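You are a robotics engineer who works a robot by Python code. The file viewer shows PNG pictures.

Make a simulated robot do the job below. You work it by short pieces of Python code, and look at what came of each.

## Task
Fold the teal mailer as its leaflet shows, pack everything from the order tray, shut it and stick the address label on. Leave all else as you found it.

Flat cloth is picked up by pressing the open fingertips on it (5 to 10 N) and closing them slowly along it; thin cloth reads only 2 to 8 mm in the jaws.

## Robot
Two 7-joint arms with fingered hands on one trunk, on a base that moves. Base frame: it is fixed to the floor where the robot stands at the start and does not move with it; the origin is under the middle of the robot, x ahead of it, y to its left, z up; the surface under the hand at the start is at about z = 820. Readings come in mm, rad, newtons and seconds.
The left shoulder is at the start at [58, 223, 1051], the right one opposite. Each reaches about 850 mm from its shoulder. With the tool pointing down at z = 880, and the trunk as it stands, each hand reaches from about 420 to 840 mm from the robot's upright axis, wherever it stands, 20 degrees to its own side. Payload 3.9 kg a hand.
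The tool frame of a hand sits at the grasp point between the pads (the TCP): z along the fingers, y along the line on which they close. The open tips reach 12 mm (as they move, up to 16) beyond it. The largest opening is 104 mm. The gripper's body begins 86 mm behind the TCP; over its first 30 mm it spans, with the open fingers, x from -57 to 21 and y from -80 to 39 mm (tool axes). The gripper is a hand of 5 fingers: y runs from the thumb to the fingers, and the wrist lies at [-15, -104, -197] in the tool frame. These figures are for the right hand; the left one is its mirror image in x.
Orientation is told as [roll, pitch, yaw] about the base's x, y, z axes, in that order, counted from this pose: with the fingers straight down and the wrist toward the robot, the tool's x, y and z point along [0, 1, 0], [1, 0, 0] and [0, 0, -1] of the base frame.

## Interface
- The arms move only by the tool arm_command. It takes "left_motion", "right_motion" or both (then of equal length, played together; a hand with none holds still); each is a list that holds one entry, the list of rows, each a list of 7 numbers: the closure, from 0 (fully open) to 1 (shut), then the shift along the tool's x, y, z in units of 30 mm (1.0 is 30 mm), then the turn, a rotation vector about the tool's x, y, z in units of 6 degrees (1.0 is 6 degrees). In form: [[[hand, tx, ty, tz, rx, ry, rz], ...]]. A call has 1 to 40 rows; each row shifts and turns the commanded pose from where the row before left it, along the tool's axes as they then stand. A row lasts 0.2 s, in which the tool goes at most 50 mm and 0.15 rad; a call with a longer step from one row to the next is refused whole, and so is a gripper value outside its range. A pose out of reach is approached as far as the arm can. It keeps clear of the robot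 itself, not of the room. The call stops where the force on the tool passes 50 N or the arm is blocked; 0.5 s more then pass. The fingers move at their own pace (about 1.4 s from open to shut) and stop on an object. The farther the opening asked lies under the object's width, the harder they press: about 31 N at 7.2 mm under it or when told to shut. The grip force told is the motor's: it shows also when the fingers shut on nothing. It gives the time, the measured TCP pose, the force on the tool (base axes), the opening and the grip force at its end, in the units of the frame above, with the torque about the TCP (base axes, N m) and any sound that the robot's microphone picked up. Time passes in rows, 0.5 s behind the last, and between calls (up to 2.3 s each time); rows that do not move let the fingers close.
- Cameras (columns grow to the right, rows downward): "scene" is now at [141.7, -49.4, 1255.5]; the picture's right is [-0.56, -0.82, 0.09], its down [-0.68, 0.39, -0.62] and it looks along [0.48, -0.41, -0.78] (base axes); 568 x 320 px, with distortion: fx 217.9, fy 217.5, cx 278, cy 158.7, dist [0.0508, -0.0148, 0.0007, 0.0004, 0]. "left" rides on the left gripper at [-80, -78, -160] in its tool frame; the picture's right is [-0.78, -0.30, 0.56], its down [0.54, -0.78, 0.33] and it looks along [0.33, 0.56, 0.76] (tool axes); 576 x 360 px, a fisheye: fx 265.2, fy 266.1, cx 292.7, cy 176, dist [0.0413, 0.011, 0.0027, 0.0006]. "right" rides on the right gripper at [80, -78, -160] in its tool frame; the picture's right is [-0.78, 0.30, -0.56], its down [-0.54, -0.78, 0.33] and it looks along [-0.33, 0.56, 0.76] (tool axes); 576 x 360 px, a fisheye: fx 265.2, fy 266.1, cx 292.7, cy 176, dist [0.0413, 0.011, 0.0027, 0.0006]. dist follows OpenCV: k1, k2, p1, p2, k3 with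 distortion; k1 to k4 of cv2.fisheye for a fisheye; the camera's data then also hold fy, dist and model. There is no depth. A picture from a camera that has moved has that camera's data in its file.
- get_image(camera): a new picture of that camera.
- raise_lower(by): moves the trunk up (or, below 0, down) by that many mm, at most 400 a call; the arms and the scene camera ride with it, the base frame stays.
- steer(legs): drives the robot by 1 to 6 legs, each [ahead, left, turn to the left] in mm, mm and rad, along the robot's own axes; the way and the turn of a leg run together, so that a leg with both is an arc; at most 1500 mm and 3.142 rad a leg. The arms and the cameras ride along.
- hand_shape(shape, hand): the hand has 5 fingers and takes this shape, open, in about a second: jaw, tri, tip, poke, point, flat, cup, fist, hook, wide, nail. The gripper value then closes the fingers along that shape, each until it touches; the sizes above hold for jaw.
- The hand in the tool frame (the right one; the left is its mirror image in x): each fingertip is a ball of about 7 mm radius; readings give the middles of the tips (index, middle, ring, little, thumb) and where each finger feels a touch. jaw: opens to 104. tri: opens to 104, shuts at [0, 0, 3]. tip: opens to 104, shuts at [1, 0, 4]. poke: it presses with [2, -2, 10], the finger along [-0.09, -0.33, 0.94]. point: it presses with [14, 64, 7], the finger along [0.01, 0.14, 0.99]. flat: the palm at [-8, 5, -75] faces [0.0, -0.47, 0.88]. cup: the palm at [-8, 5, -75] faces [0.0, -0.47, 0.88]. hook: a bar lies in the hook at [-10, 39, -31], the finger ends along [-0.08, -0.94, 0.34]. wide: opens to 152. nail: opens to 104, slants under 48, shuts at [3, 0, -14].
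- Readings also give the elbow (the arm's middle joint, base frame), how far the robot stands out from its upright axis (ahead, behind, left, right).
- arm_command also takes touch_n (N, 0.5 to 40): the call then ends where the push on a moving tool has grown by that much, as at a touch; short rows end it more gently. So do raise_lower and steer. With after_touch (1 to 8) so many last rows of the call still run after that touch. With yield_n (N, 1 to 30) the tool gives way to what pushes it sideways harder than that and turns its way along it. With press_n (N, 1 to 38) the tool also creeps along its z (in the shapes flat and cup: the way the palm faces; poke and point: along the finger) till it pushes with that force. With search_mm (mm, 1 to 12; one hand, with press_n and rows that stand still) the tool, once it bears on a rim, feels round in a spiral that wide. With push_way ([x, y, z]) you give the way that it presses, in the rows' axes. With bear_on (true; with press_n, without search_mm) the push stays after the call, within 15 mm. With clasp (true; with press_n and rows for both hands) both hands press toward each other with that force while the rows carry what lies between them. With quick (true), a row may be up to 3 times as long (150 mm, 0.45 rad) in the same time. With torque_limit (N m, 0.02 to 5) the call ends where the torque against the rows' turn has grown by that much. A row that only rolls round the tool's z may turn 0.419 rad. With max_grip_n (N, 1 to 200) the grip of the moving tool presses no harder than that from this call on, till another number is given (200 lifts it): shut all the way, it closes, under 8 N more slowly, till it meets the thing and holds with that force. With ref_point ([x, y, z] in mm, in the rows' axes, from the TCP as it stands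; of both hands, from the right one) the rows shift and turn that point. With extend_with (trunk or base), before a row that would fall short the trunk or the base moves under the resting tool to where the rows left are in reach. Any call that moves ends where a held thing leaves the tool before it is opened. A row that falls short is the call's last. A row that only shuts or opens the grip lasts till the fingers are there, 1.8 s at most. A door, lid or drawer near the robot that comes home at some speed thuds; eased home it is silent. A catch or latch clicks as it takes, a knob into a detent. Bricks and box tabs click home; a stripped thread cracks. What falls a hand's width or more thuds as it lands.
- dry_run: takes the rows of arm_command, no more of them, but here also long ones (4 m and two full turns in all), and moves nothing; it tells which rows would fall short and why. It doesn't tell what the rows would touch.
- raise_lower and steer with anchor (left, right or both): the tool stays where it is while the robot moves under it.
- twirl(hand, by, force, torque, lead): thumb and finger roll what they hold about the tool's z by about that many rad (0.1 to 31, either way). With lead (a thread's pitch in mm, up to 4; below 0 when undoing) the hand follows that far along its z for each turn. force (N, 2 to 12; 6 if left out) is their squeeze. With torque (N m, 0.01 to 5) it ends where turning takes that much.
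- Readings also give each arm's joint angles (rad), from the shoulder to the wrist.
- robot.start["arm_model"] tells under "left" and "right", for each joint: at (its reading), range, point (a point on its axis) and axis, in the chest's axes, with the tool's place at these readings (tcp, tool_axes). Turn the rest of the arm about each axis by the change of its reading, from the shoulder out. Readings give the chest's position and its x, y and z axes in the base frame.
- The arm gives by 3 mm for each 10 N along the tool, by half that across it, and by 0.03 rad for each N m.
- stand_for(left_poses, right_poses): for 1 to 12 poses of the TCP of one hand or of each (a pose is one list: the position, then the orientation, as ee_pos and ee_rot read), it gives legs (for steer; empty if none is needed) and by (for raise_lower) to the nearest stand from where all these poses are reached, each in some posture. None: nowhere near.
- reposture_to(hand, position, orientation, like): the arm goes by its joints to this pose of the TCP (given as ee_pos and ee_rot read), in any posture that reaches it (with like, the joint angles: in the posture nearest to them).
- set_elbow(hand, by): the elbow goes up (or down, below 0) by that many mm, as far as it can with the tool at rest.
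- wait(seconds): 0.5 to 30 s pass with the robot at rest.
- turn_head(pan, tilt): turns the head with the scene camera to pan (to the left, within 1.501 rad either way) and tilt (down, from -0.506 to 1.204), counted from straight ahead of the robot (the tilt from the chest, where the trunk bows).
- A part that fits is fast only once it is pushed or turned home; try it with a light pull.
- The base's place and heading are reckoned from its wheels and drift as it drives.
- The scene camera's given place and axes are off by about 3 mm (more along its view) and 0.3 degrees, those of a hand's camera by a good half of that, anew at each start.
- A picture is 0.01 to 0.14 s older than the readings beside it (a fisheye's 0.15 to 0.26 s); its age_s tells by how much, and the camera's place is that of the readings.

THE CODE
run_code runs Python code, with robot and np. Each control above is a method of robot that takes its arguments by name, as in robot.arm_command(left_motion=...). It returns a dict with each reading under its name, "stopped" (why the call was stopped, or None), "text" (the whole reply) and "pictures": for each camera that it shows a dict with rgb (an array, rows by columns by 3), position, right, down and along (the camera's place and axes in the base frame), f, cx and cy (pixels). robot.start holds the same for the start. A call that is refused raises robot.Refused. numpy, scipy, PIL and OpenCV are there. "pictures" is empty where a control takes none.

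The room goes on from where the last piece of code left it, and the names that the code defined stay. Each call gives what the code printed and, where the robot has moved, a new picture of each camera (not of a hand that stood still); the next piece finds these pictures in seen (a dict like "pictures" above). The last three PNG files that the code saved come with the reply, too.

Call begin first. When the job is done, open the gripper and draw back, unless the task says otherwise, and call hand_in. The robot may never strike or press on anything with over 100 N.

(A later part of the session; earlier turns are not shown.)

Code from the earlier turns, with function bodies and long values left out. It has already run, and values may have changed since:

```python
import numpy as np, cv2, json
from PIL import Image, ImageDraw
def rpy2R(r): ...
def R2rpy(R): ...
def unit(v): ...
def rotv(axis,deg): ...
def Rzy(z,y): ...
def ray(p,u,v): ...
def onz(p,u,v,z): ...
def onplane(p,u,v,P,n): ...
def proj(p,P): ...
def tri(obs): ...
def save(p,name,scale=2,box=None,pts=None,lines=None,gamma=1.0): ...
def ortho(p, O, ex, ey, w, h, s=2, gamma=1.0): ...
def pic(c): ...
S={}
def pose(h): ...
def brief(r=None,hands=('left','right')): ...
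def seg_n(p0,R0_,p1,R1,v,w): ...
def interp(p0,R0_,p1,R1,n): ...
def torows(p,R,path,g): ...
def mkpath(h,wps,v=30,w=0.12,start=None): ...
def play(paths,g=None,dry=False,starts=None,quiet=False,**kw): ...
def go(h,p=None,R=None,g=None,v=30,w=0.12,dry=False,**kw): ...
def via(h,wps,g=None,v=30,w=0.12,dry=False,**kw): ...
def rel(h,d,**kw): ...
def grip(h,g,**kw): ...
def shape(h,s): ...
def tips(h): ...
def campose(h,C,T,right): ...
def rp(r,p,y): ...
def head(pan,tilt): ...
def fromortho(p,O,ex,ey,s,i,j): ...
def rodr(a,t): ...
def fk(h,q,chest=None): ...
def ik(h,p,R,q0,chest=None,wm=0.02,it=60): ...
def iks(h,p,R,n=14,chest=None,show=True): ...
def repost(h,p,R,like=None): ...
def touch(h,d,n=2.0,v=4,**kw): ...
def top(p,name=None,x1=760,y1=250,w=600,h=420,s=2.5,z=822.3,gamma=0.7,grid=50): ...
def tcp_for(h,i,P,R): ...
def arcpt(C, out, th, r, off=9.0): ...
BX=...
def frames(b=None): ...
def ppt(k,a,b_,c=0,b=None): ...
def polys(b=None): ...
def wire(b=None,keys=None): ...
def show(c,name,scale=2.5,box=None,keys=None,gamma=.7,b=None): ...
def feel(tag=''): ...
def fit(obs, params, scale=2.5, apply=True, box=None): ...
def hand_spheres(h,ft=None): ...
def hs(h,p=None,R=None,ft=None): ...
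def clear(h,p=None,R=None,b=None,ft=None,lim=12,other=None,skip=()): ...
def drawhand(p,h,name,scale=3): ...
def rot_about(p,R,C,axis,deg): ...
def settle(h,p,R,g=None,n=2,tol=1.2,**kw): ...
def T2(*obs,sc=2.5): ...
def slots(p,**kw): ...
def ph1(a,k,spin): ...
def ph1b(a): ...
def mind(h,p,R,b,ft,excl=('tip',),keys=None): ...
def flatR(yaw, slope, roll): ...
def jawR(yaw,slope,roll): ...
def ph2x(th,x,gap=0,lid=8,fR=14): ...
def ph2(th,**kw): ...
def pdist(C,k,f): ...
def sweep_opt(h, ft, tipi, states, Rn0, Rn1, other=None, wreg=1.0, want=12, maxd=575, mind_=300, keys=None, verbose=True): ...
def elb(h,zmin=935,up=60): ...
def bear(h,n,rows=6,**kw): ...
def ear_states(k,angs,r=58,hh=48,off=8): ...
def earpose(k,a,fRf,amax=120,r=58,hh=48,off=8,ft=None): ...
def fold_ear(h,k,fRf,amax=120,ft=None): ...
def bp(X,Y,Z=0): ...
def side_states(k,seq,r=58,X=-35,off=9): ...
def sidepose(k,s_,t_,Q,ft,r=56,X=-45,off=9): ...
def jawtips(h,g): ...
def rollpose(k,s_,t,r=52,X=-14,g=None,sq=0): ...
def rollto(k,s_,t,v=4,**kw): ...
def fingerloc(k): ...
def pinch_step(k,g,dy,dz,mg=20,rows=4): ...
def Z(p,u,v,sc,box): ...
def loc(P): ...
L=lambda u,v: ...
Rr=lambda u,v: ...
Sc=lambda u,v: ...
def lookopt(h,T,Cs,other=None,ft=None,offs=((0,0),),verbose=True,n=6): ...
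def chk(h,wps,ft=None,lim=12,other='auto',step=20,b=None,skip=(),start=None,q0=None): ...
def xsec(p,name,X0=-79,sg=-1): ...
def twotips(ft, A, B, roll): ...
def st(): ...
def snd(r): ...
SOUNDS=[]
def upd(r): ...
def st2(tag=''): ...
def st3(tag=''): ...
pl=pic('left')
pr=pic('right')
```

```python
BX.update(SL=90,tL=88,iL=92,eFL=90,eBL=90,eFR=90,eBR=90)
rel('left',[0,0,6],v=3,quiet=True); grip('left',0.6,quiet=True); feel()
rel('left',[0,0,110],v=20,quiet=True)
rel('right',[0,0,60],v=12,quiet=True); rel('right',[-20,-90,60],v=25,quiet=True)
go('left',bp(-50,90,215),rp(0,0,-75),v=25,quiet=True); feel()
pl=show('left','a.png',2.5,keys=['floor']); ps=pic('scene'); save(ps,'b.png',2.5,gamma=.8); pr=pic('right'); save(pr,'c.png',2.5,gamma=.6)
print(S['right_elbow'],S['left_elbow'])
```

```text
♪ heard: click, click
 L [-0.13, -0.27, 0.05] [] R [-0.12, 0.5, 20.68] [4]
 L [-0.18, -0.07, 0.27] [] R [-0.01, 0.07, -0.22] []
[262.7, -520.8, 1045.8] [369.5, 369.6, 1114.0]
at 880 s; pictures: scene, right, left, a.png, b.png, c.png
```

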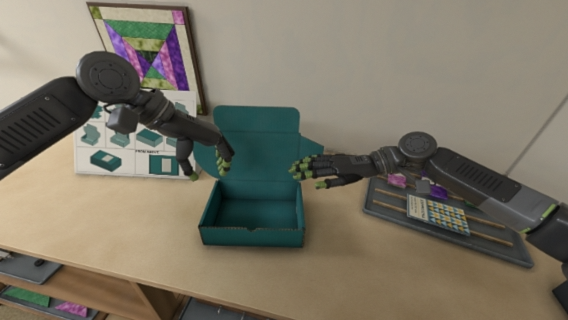

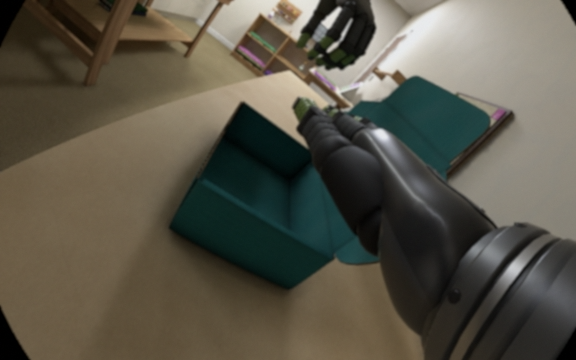

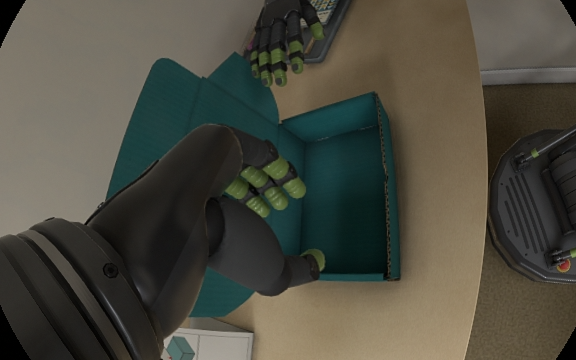

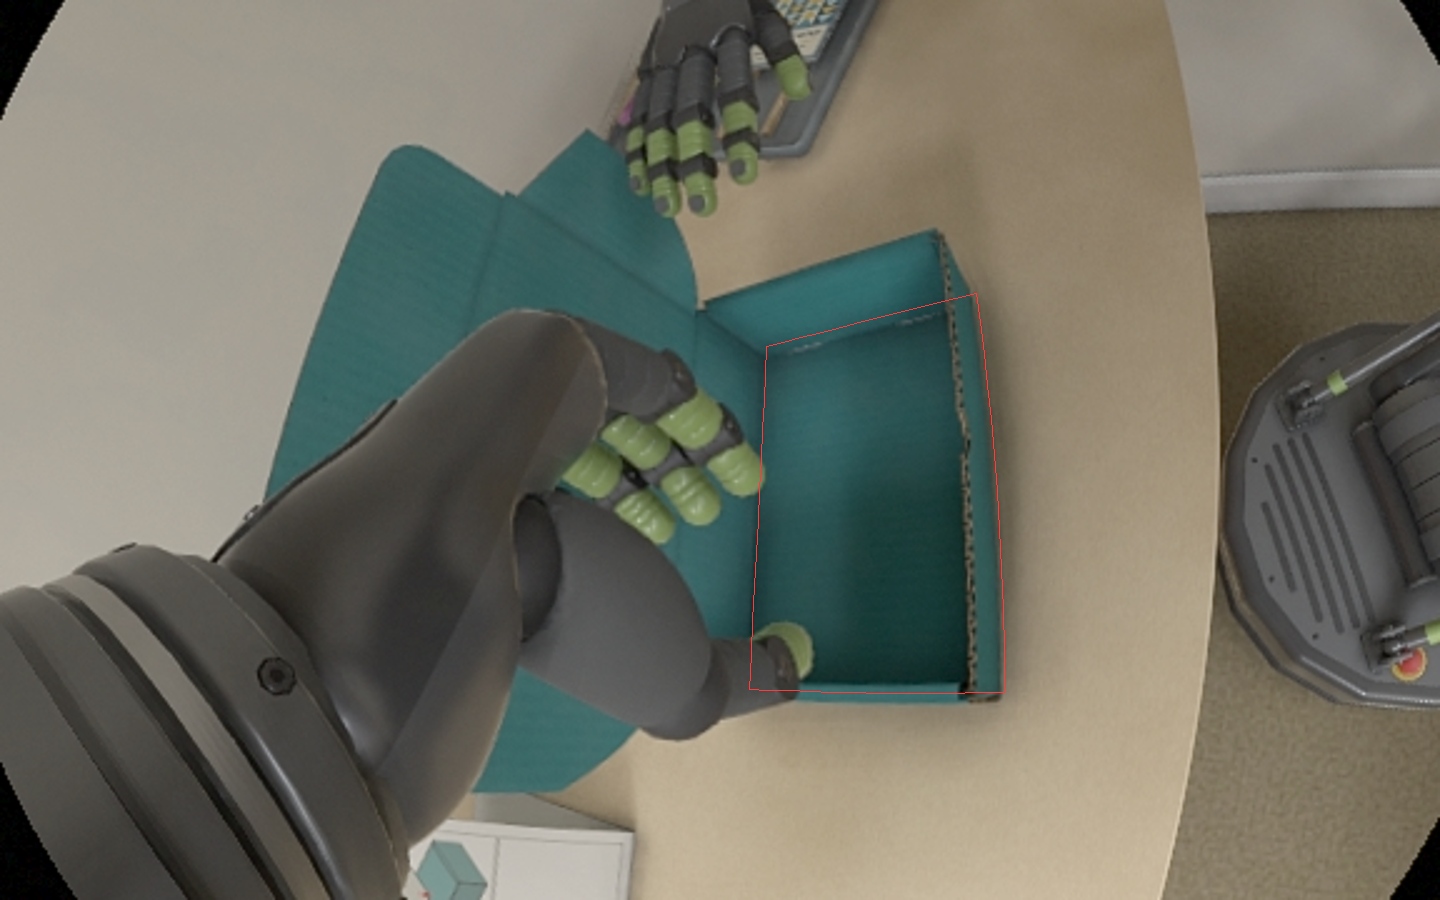

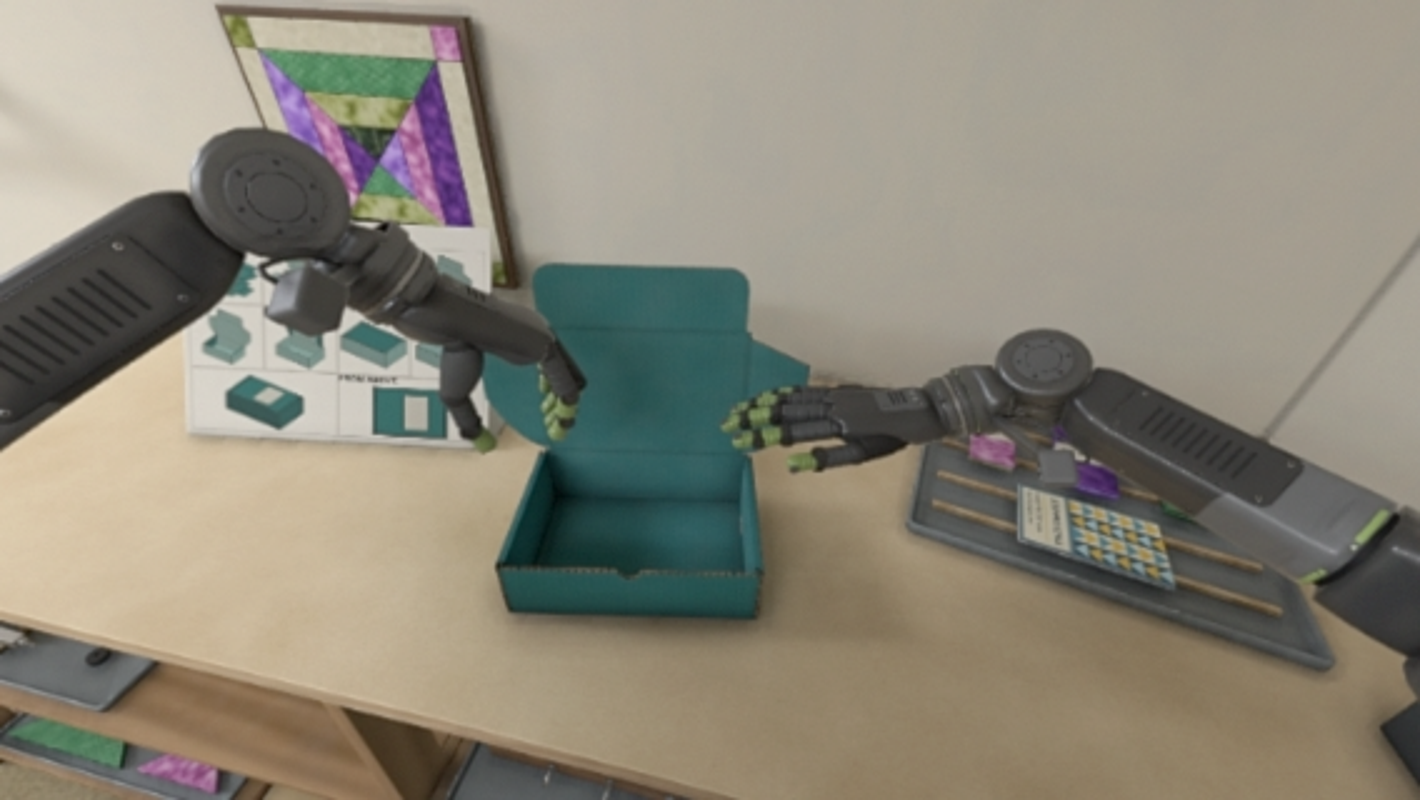

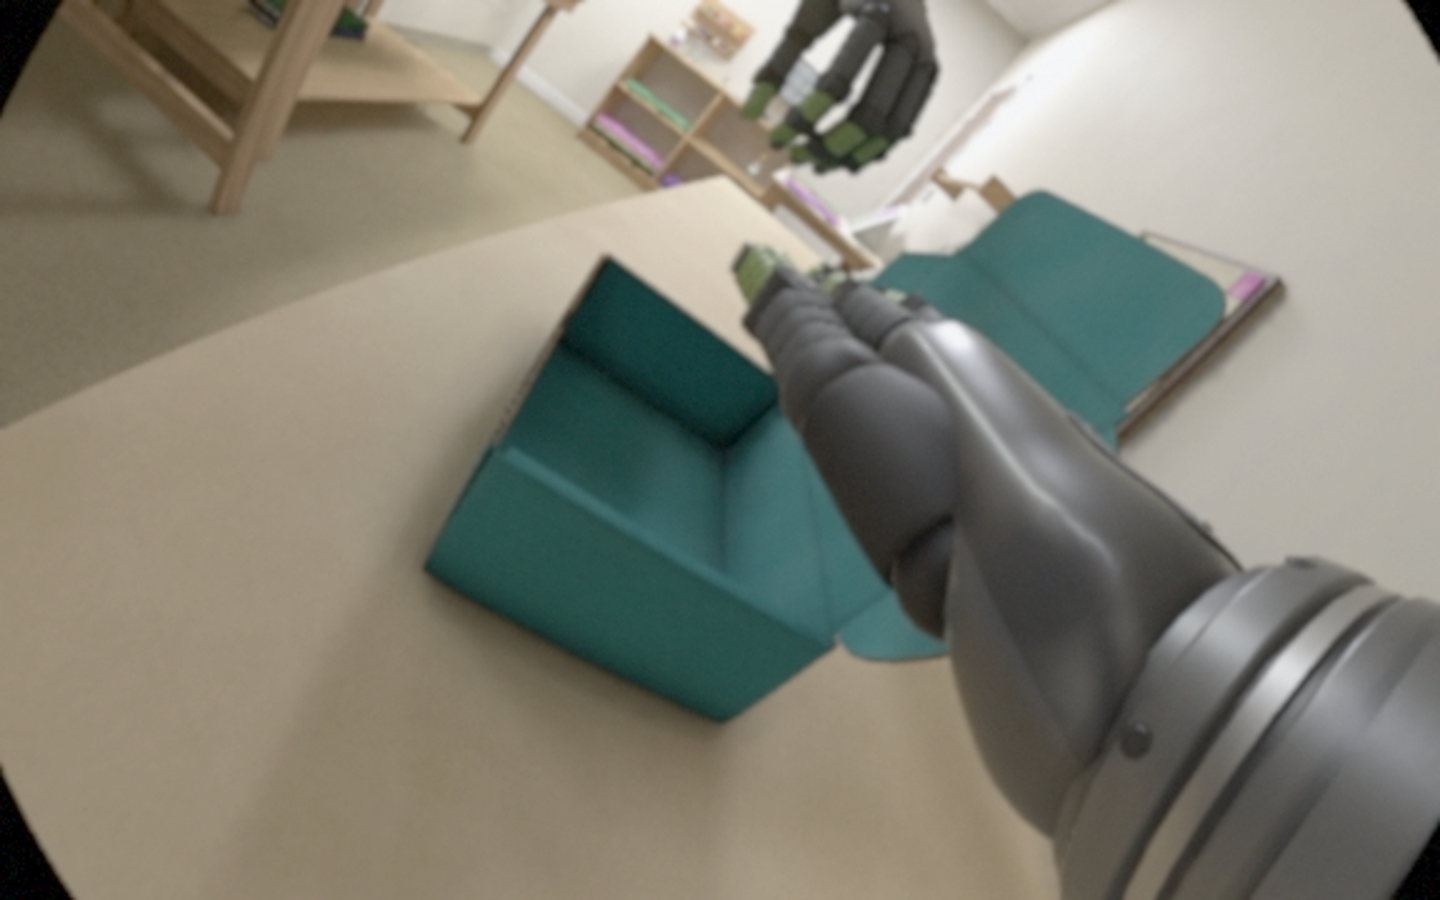

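```python
BX['x']+=3; BX['y']+=2
rel('left',[-10,40,-40],v=25,quiet=True); shape('left','flat')
PALML=np.array([8,5,-75.]); Rfl=rp(0,-28,-90+BX['yaw']); pfl=bp(-6,119,79)-Rfl@PALML
chk('left',[(pfl+[0,0,45],Rfl)],ft=np.array(S['left_fingertips']),lim=8)
go('left',pfl+[0,0,45],Rfl,v=20,w=.1,quiet=True); elb('left',zmin=990); settle('left',pfl+[0,0,45],Rfl)
r=touch('left',[0,0,-55],n=4,v=5,quiet=True); feel(); print(loc(pose('left')[0]+pose('left')[1]@PALML),S['left_elbow'])
for i in range(5):
    r=rel('left',[0,0,-3.5],v=1.5,quiet=True); feel(str(i)); print('  ',loc(pose('left')[0]+pose('left')[1]@PALML))
    if S['left_mean force'][2]>20 or r['stopped']: break
rel('left',[0,0,25],v=4,quiet=True); feel(); rel('left',[0,0,70],v=20,quiet=True)
pr=pic('right'); save(pr,'c.png',6,box=(200,80,360,220),gamma=.45)
```

```text
n 7 ik worst 0.0 margin 0.59 elbow zmin 971 end elbow [367. 325. 971.]
   elbow raised [377.0, 350.9, 1041.1]
 L [0.15, -0.91, 2.28] [4] R [-0.15, 0.23, 0.21] []
[ -3.8 118.9  85.7] [369.8, 341.5, 1006.9]
0 L [0.23, 0.11, 5.13] [4] R [-0.48, -0.05, 0.02] []
   [ -5.4 118.5  84.8]
1 L [0.48, -0.61, 9.89] [4] R [0.2, -0.14, -0.27] []
   [ -5.9 117.9  84.9]
2 L [2.99, -2.14, 13.31] [4] R [0.12, 0.2, -0.01] []
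   [ -4.5 117.6  83.1]
3 L [-2.4, 0.75, 17.95] [4] R [0.09, 0.24, -0.02] []
   [ -4.8 118.2  83.3]
4 L [1.71, 0.1, 23.07] [4] R [-0.1, -0.04, 0.1] []
   [ -2.  118.5  82.1]
 L [0.08, -0.01, 0.06] [] R [-0.17, 0.15, -0.24] []
at 900 s; pictures: scene, left, c.png
```

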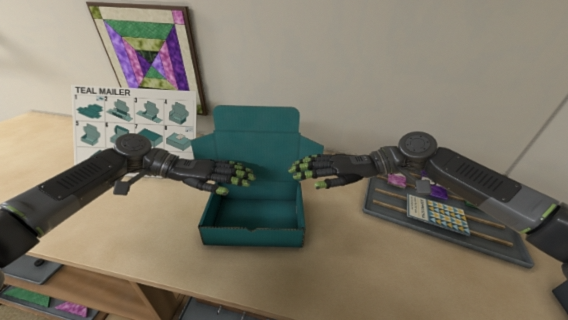

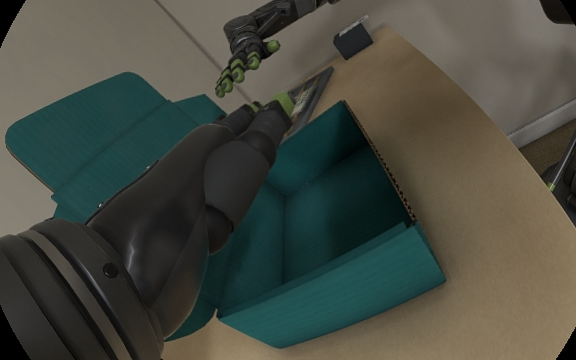

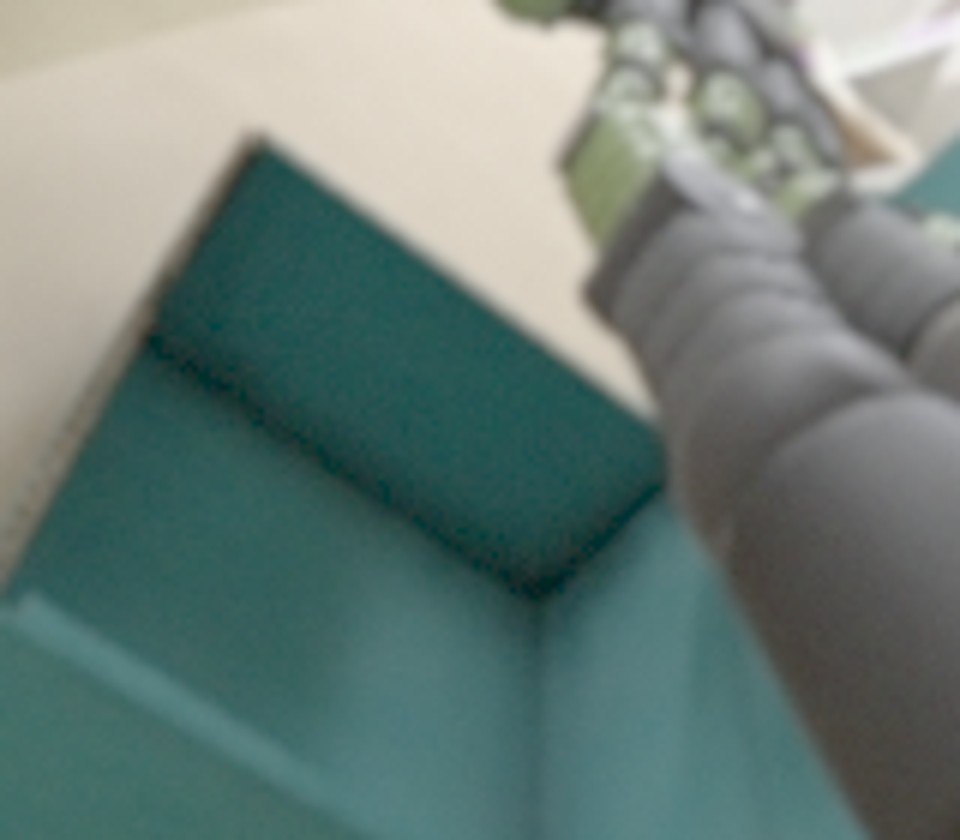

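```python
go('left',[470,230,1060],rp(0,0,-50),v=25,w=.1,quiet=True); shape('left','jaw')
shape('right','jaw')
go('right',[470,-330,1040],rp(0,0,15),v=25,w=.1,quiet=True); print(S['right_elbow'],S['right_joint angles'])
head(-0.75,0.55)
psA=pic('scene'); prA=pic('right'); save(psA,'a.png',2.5,gamma=.8); save(prA,'b.png',2.5,gamma=.7)
```

```text
[174.8, -563.1, 1113.1] [1.812, 1.368, -1.208, 2.147, 1.532, -1.412, 0.543]
at 910 s; pictures: scene, right, left, a.png, b.png
```

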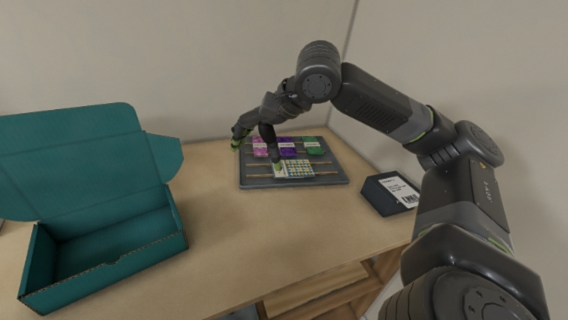

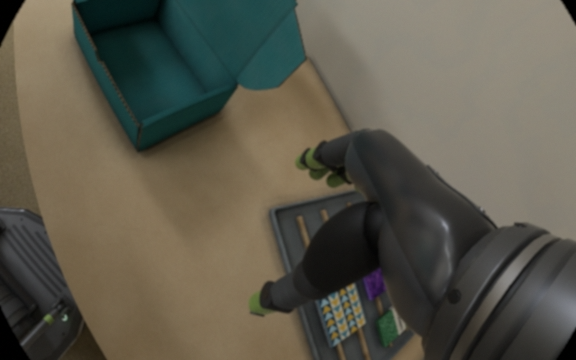

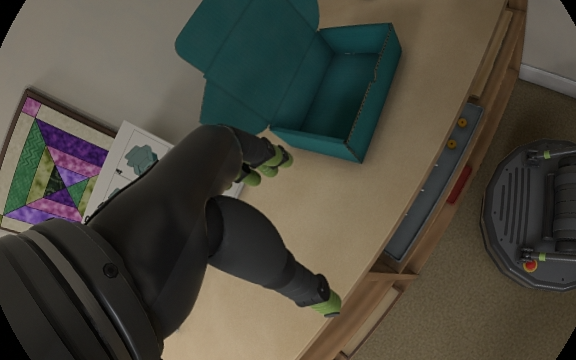

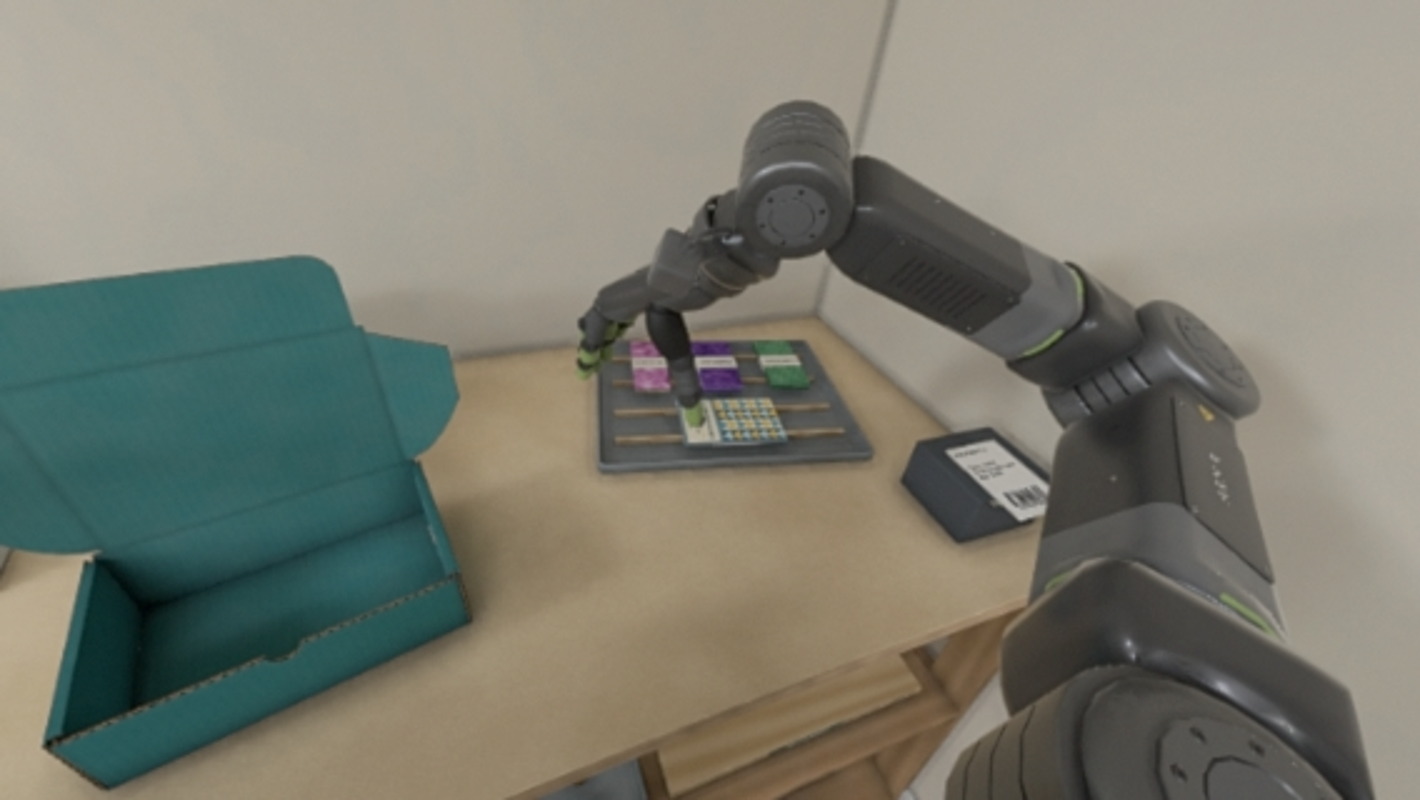

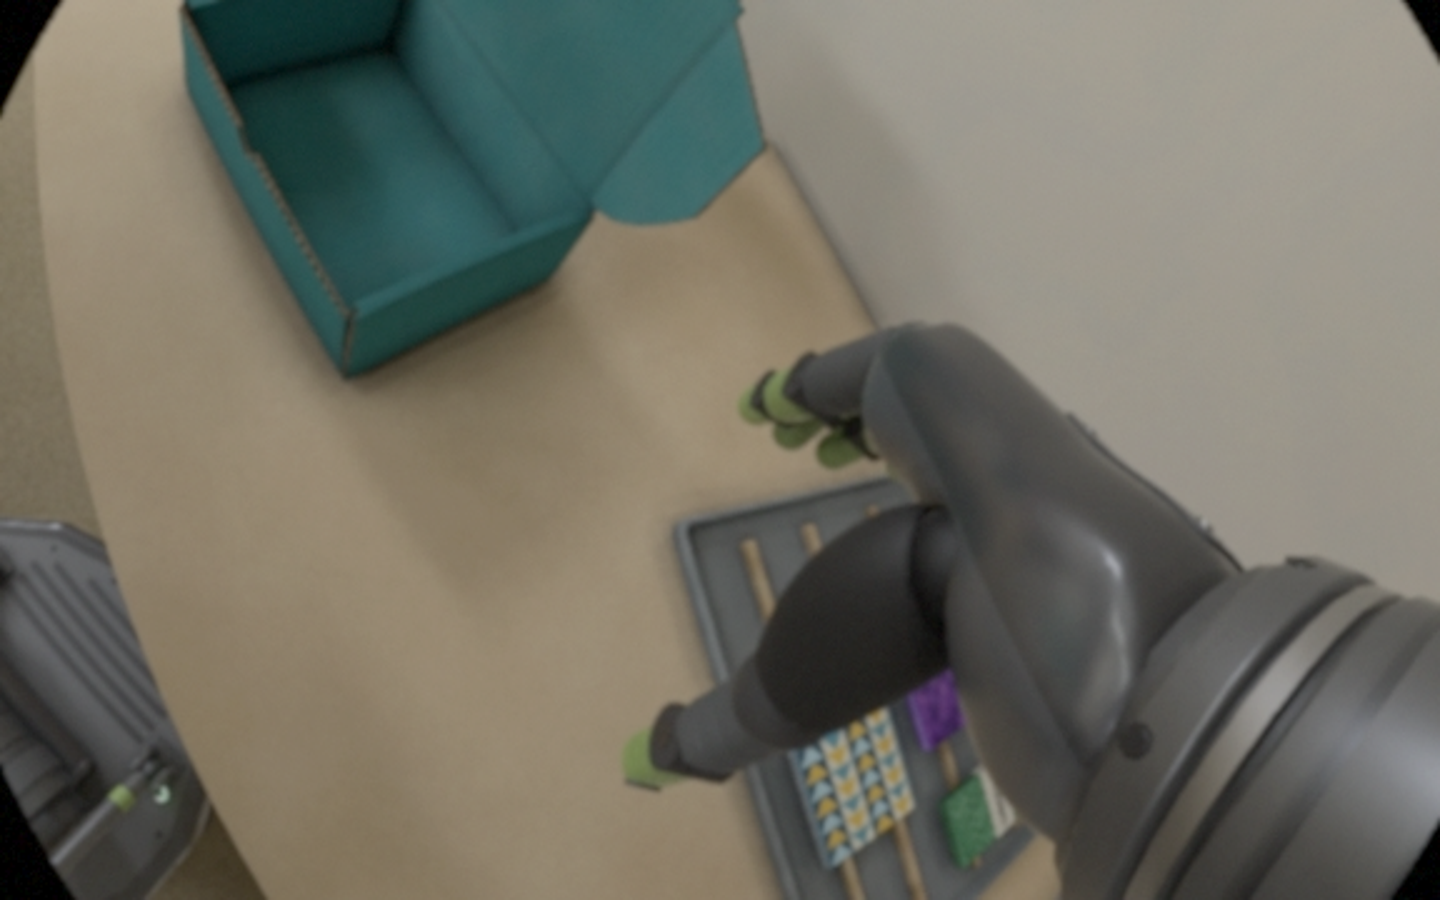

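```python
wps=[([500,-520,1040],rp(0,-10,-55))]
chk('right',wps)
via('right',wps,v=25,w=.1,quiet=True); print(S['right_elbow'],S['right_joint angles'],S['chest position'])
prB=pic('right'); psB=pic('scene'); save(prB,'b.png',2.5,gamma=.7); save(psB,'a.png',2.5,gamma=.8)
```

```text
n 10 ik worst 0.0 margin 0.21 elbow zmin 1113 end elbow [ 166. -566. 1115.]
[167.6, -568.9, 1108.4] [1.733, 1.388, -1.227, 1.986, 0.892, -1.824, 1.323] [51.6, -26.2, 1101.7]
at 913 s; pictures: scene, right, b.png, a.png
```

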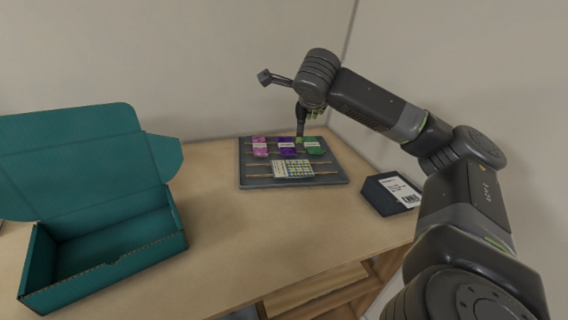

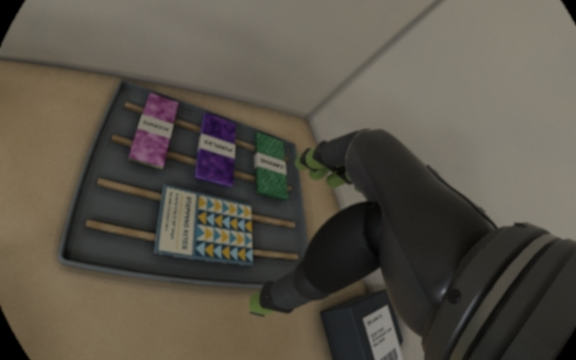

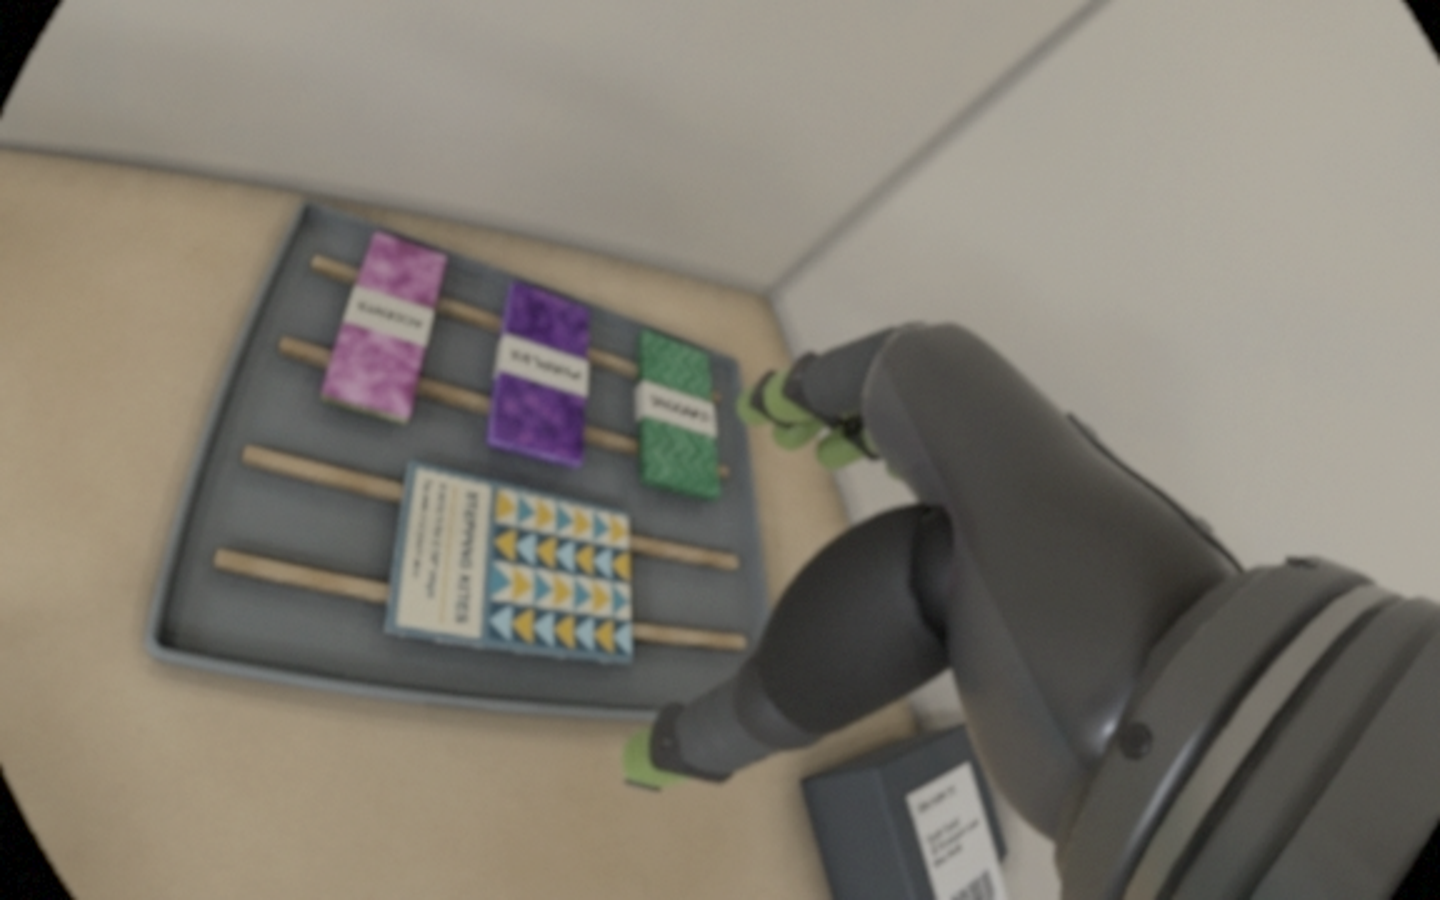

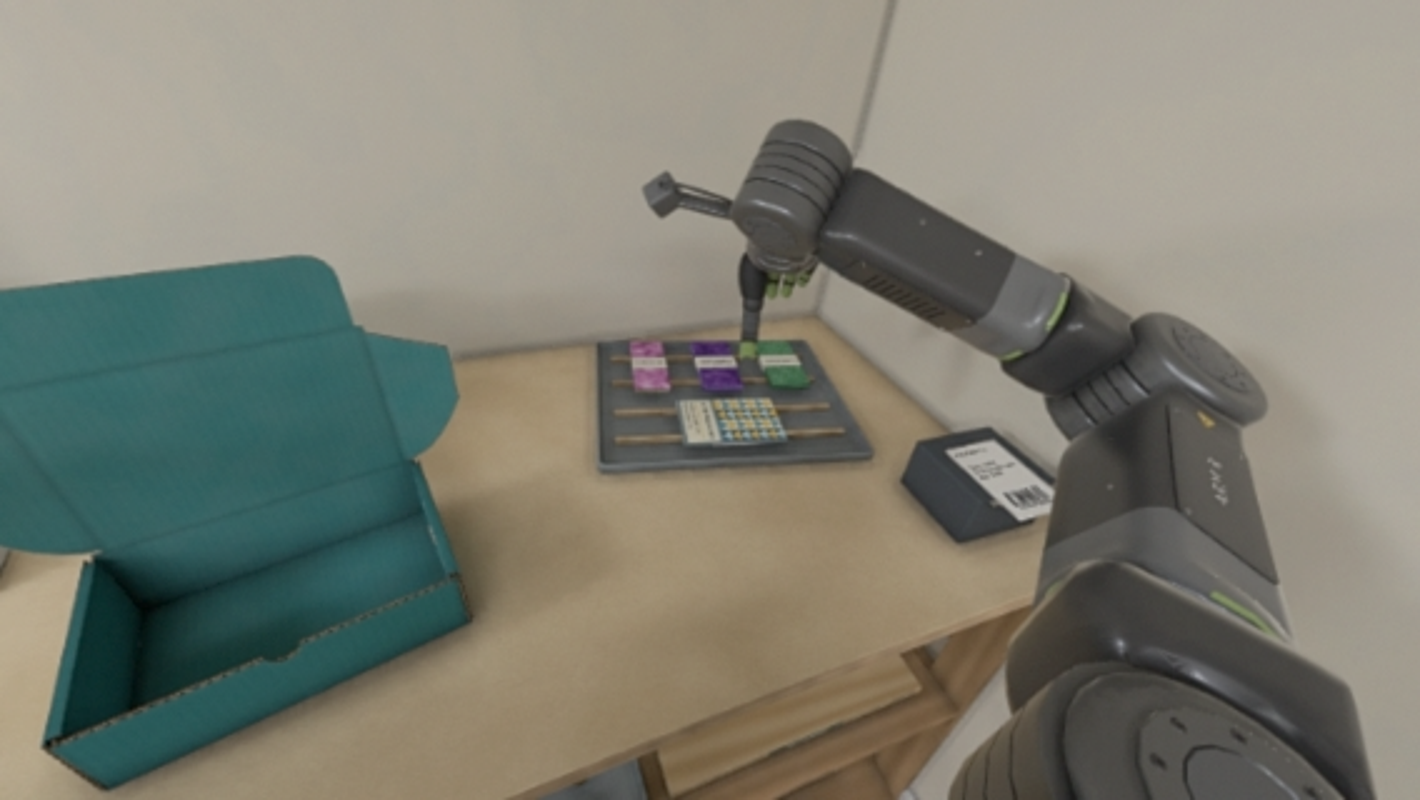

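```python
pairs={'pinkFL':((323,398),(634,388)),'pinkFR':((408,415),(669,388)),'pinkBL':((376,233),(631,341)),'pinkBR':((446,255),(661,341)),
'purFL':((488,445),(701,388)),'purFR':((582,461),(742,388)),'purBL':((511,282),(692,343)),'purBR':((591,304),(729,342)),
'grFL':((645,484),(770,385)),'grFR':((719,493),(809,384)),'grBL':((642,330),(753,341)),'grBR':((710,350),(787,340)),
'bkFL':((386,628),(685,445)),'bkFR':((632,656),(787,438)),'bkBL':((411,462),(677,400)),'bkBR':((630,507),(772,398)),
'trayFL':((150,650),(599,468)),'trayBL':((305,203),(597,341)),'trayBR':((738,358),(806,339)),
'rail1L':((216,557),(616,441)),'rail1R':((745,641),(845,431)),'rail3L':((280,345),(613,382)),'rail4L':((312,261),(611,358)),
'blkBLbot':((803,780),(902,480)),'blkBLtop':((880,768),(917,440)),'blkBRtop':((965,725),(992,428)),'labBL':((907,795),(945,449)),'labBR':((969,762),(993,440)),'corner':((772,293),(817,316))}
TP={}
for k,(a,b_) in pairs.items():
    X,e=tri([Z(prB,*a,2.5,(0,0)),Z(psB,*b_,2.5,(0,0))]); TP[k]=X; print(k,X.round(),np.round(e[0],1))
def top(p,name,x1,y1,w,h,s,z,grid=20,gamma=.7):
    im=Image.fromarray(ortho(p,[x1,y1,z],[0,-1,0],[-1,0,0],w,h,s=s,gamma=gamma)); dr=ImageDraw.Draw(im)
    for y in range(int(np.floor(y1/grid)*grid),int(y1-w),-grid): dr.line([((y1-y)*s,0),((y1-y)*s,8)],fill=(255,0,0)); dr.text(((y1-y)*s+2,10),str(y),fill=(255,0,0))
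    for x in range(int(np.floor(x1/grid)*grid),int(x1-h),-grid): dr.line([(0,(x1-x)*s),(8,(x1-x)*s)],fill=(255,0,0)); dr.text((10,(x1-x)*s),str(x),fill=(255,0,0))
    im.save(name)
top(prB,'a.png',900,-340,560,540,2,850,grid=40)
```

```text
pinkFL [ 681. -495.  856.] 4.2
pinkFR [ 658. -542.  851.] 2.4
pinkBL [ 786. -568.  862.] 2.9
pinkBR [ 760. -611.  860.] 2.5
purFL [ 623. -575.  857.] 3.2
purFR [ 595. -637.  847.] 2.6
purBL [ 733. -654.  854.] 0.9
purBR [ 707. -719.  846.] 0.4
grFL [ 562. -660.  862.] 2.3
grFR [ 535. -724.  852.] 1.6
grBL [ 668. -737.  861.] 0.6
grBR [ 639. -794.  858.] 1.6
bkFL [ 554. -480.  842.] 1.2
bkFR [ 475. -597.  847.] 0.8
bkBL [ 631. -532.  848.] 1.4
bkBR [ 555. -660.  840.] 0.2
trayFL [ 593. -369.  835.] 1.8
trayBL [ 831. -533.  850.] 4.3
trayBR [ 629. -835.  850.] 0.5
rail1L [ 623. -416.  835.] 1.3
rail1R [ 438. -685.  839.] 0.3
rail3L [ 727. -488.  845.] 2.4
rail4L [ 785. -526.  844.] 2.9
blkBLbot [ 334. -666.  834.] 0.2
blkBLtop [ 335. -663.  905.] 1.1
blkBRtop [ 288. -773.  897.] 1.6
labBL [ 305. -673.  904.] 0.7
labBR [ 275. -742.  904.] 0.6
corner [ 692. -961.  833.] 3.1
at 913 s; pictures: a.png
```

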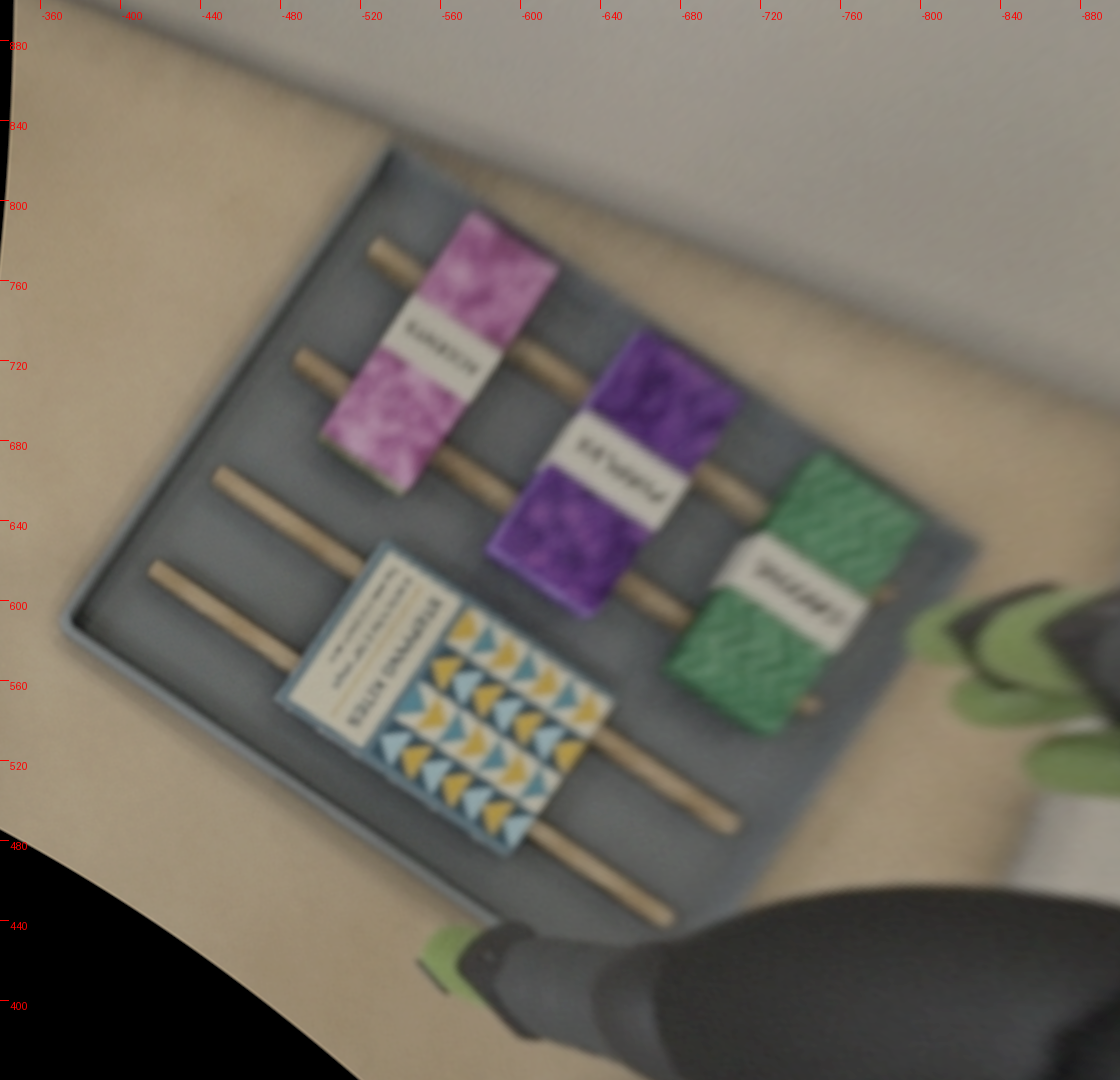

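```python
IT={'pink':(724,-555),'pur':(665,-647),'gr':(603,-733),'bk':(552,-562)}
def PP(p,r): return [float(x) for x in p]+np.radians(r).tolist()
for nm,kw in [('R len',dict(right_poses=[PP((*IT[k],842),(0,0,-34)) for k in IT])),
              ('L len',dict(left_poses=[PP((*IT[k],842),(0,0,-34)) for k in IT])),
              ('L wid',dict(left_poses=[PP((*IT[k],842),(0,0,-124)) for k in ('pink','pur','gr')])),
              ('R wid',dict(right_poses=[PP((*IT[k],842),(0,0,56)) for k in ('pink','pur')])),
              ('R len + box',dict(right_poses=[PP((*IT[k],842),(0,0,-34)) for k in IT]+[PP(bp(0,0,20),(0,0,80)),PP(bp(0,0,20),(0,0,-10))]))]:
    try: print(nm,robot.stand_for(**kw)['text'])
    except Exception as e: print(nm,e)
upd(robot.wait(seconds=.5)); print(S['stands out'],S['trunk travel left (down, up)'])
```

```text
R len legs: [[0.0, -75.0, 0.0], [0.0, 0.0, 0.262]]
by: -100.0
L len legs: [[-75.0, -300.0, 0.0], [0.0, 0.0, -1.047]]
by: -100.0
L wid legs: None
by: None
R wid legs: [[-75.0, -225.0, 0.0], [0.0, 0.0, 0.262]]
by: -200.0
R len + box legs: [[0.0, -75.0, 0.0], [0.0, 0.0, 0.262]]
by: -100.0
[501.0, 408.0, 596.0, 611.0] [-216.0, 175.0]
at 914 s; pictures: scene
```

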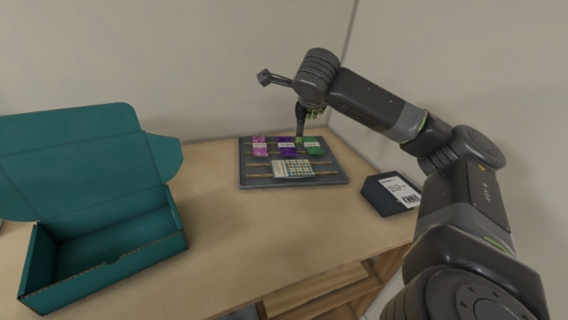

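```python
play({'right':mkpath('right',[([500,-440,1100],rp(0,-10,-34))],v=25,w=.1),'left':mkpath('left',[([450,250,1120],rp(0,-10,-50))],v=25,w=.1)},quiet=True)
for d in (-50,-50):
    r=upd(robot.raise_lower(by=d)); print(r['stopped'],S['chest position'],S['chest axes'][0],S['trunk travel left (down, up)'],S['stands out'])
    print('  sh',fk('right',S['right_joint angles'])[2][1].round(),pose('right')[0],S['right_elbow'],pose('left')[0],S['left_elbow'])
```

```text
None [69.8, -25.4, 1053.3] [0.985, -0.0003, -0.1726] [-171.0, 220.0] [513.0, 425.0, 611.0, 604.0]
  sh [ 109. -247. 1047.] [ 499.7 -440.6 1052.1] [232.9, -552.0, 1028.2] [ 449.8  249.7 1071. ] [207.1, 512.4, 1039.3]
None [93.0, -25.0, 998.6] [0.9675, -0.0002, -0.253] [-121.0, 270.0] [512.0, 441.0, 607.0, 611.0]
  sh [ 131. -246.  990.] [ 499.1 -440.3 1001. ] [232.6, -560.1, 982.5] [ 448.8  250.9 1020.9] [241.7, 505.1, 959.2]
at 918 s; pictures: scene, right, left
```

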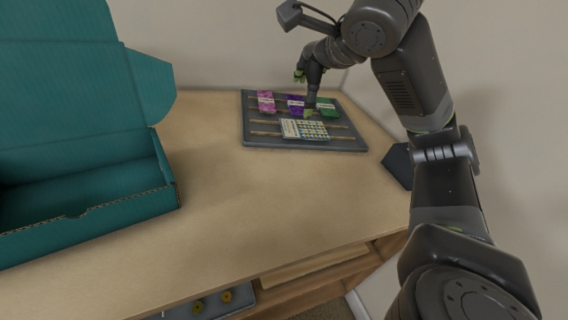

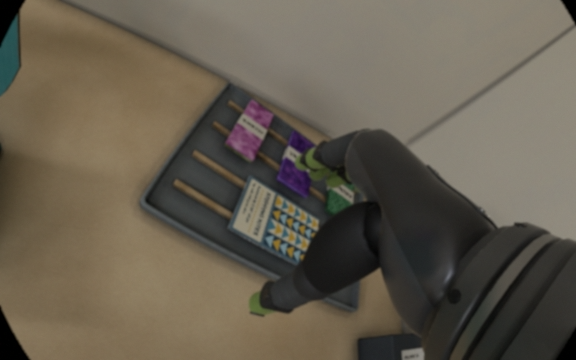

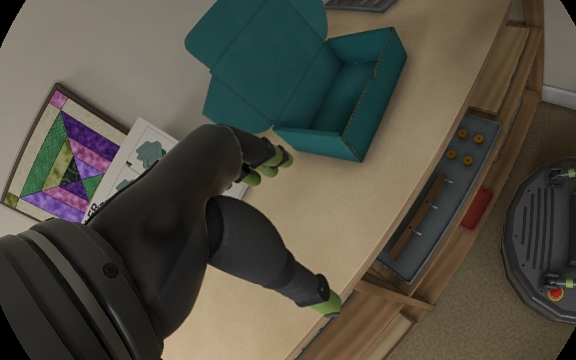

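```python
cp=np.array(S['chest position']); cR=np.array(S['chest axes']).T; b0=np.array(S['robot x, y, heading'])
def chest_at(dx,dy,dth):
    Rz=rotv([0,0,1],dth); o=np.array([b0[0],b0[1],0]); return (o+[dx,dy,0]+Rz@(cp-o),Rz@cR)
tests=[(k,np.array([*IT[k],z]),rp(0,0,-34)) for k in IT for z in (842,920)]+[('box',bp(-30,0,10),rp(0,0,80)),('box',bp(20,0,120),rp(0,0,80)),('box',bp(0,0,30),rp(0,0,-10))]
for s_,th in [(0,0),(60,0),(100,0),(100,10),(140,0),(140,10)]:
    ch=chest_at(-0.365*s_,-0.93*s_,th); out=[]
    for k,p,R in tests:
        q,e,mg,pts=ik('right',p,R,S['right_joint angles'],ch); D=np.linalg.norm(pts[5]-pts[1]); out.append('%s %.0f/%.2f/%.0f'%(k,e,mg,D))
    print(s_,th,out)
```

```text
0 0 ['pink 0/0.64/565', 'pink 0/0.53/577', 'pur 0/0.71/567', 'pur 0/0.56/579', 'gr 0/0.77/582', 'gr 0/0.59/594', 'bk 0/0.68/426', 'bk 0/0.43/442', 'box 0/0.70/449', 'box 0/0.55/516', 'box 0/0.40/420']
60 0 ['pink 0/0.61/562', 'pink 0/0.50/574', 'pur 0/0.65/552', 'pur 0/0.52/564', 'gr 0/0.72/557', 'gr 0/0.55/569', 'bk 0/0.54/411', 'bk 0/0.36/428', 'box 0/0.72/485', 'box 0/0.57/548', 'box 0/0.41/467']
100 0 ['pink 0/0.58/563', 'pink 0/0.49/575', 'pur 0/0.62/545', 'pur 0/0.50/558', 'gr 0/0.69/543', 'gr 0/0.53/555', 'bk 0/0.46/406', 'bk 0/0.32/423', 'box 0/0.63/511', 'box 0/0.51/573', 'box 0/0.42/500']
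100 10 ['pink 0/0.55/534', 'pink 0/0.43/547', 'pur 0/0.65/523', 'pur 0/0.47/536', 'gr 0/0.83/527', 'gr 0/0.55/540', 'bk 0/0.54/383', 'bk 0/0.36/400', 'box 0/0.72/471', 'box 0/0.57/534', 'box 0/0.37/460']
140 0 ['pink 0/0.57/567', 'pink 0/0.47/579', 'pur 0/0.59/541', 'pur 0/0.48/554', 'gr 0/0.66/531', 'gr 0/0.50/544', 'bk 0/0.41/405', 'bk 0/0.30/422', 'box 0/0.51/539', 'box 0/0.36/598', 'box 0/0.33/534']
140 10 ['pink 0/0.53/536', 'pink 0/0.42/549', 'pur 0/0.60/516', 'pur 0/0.44/530', 'gr 0/0.76/513', 'gr 0/0.51/527', 'bk 0/0.50/378', 'bk 0/0.27/396', 'box 0/0.73/499', 'box 0/0.58/559', 'box 0/0.37/495']
at 918 s; pictures: none, as the robot has not moved
```

```python
shape('right','wide'); print(S['right_fingertips'],S['right_width'])
Rg=rp(0,0,-34.5)
go('right',[600,-600,960],Rg,v=25,w=.1,quiet=True); prC=pic('right'); print(S['right_elbow'])
go('right',[*IT['pur'],915],Rg,v=20,w=.1,quiet=True); settle('right',np.array([*IT['pur'],915]),Rg); print(S['right_elbow'],S['chest position'])
prD=pic('right'); save(prC,'a.png',2.5,gamma=.7); save(prD,'b.png',2.5,gamma=.7)
top(prD,'c.png',820,-460,360,340,3,850,grid=20)
```

```text
[[5.3, 81.4, -13.4], [-11.1, 81.4, -11.7], [-27.2, 79.4, -13.5], [-45.4, 76.5, -36.8], [-0.7, -82.5, -13.5]] 149.5
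[264.7, -548.7, 981.1]
[308.6, -527.6, 978.0] [96.0, -27.3, 997.5]
at 924 s; pictures: scene, right, a.png, b.png, c.png
```

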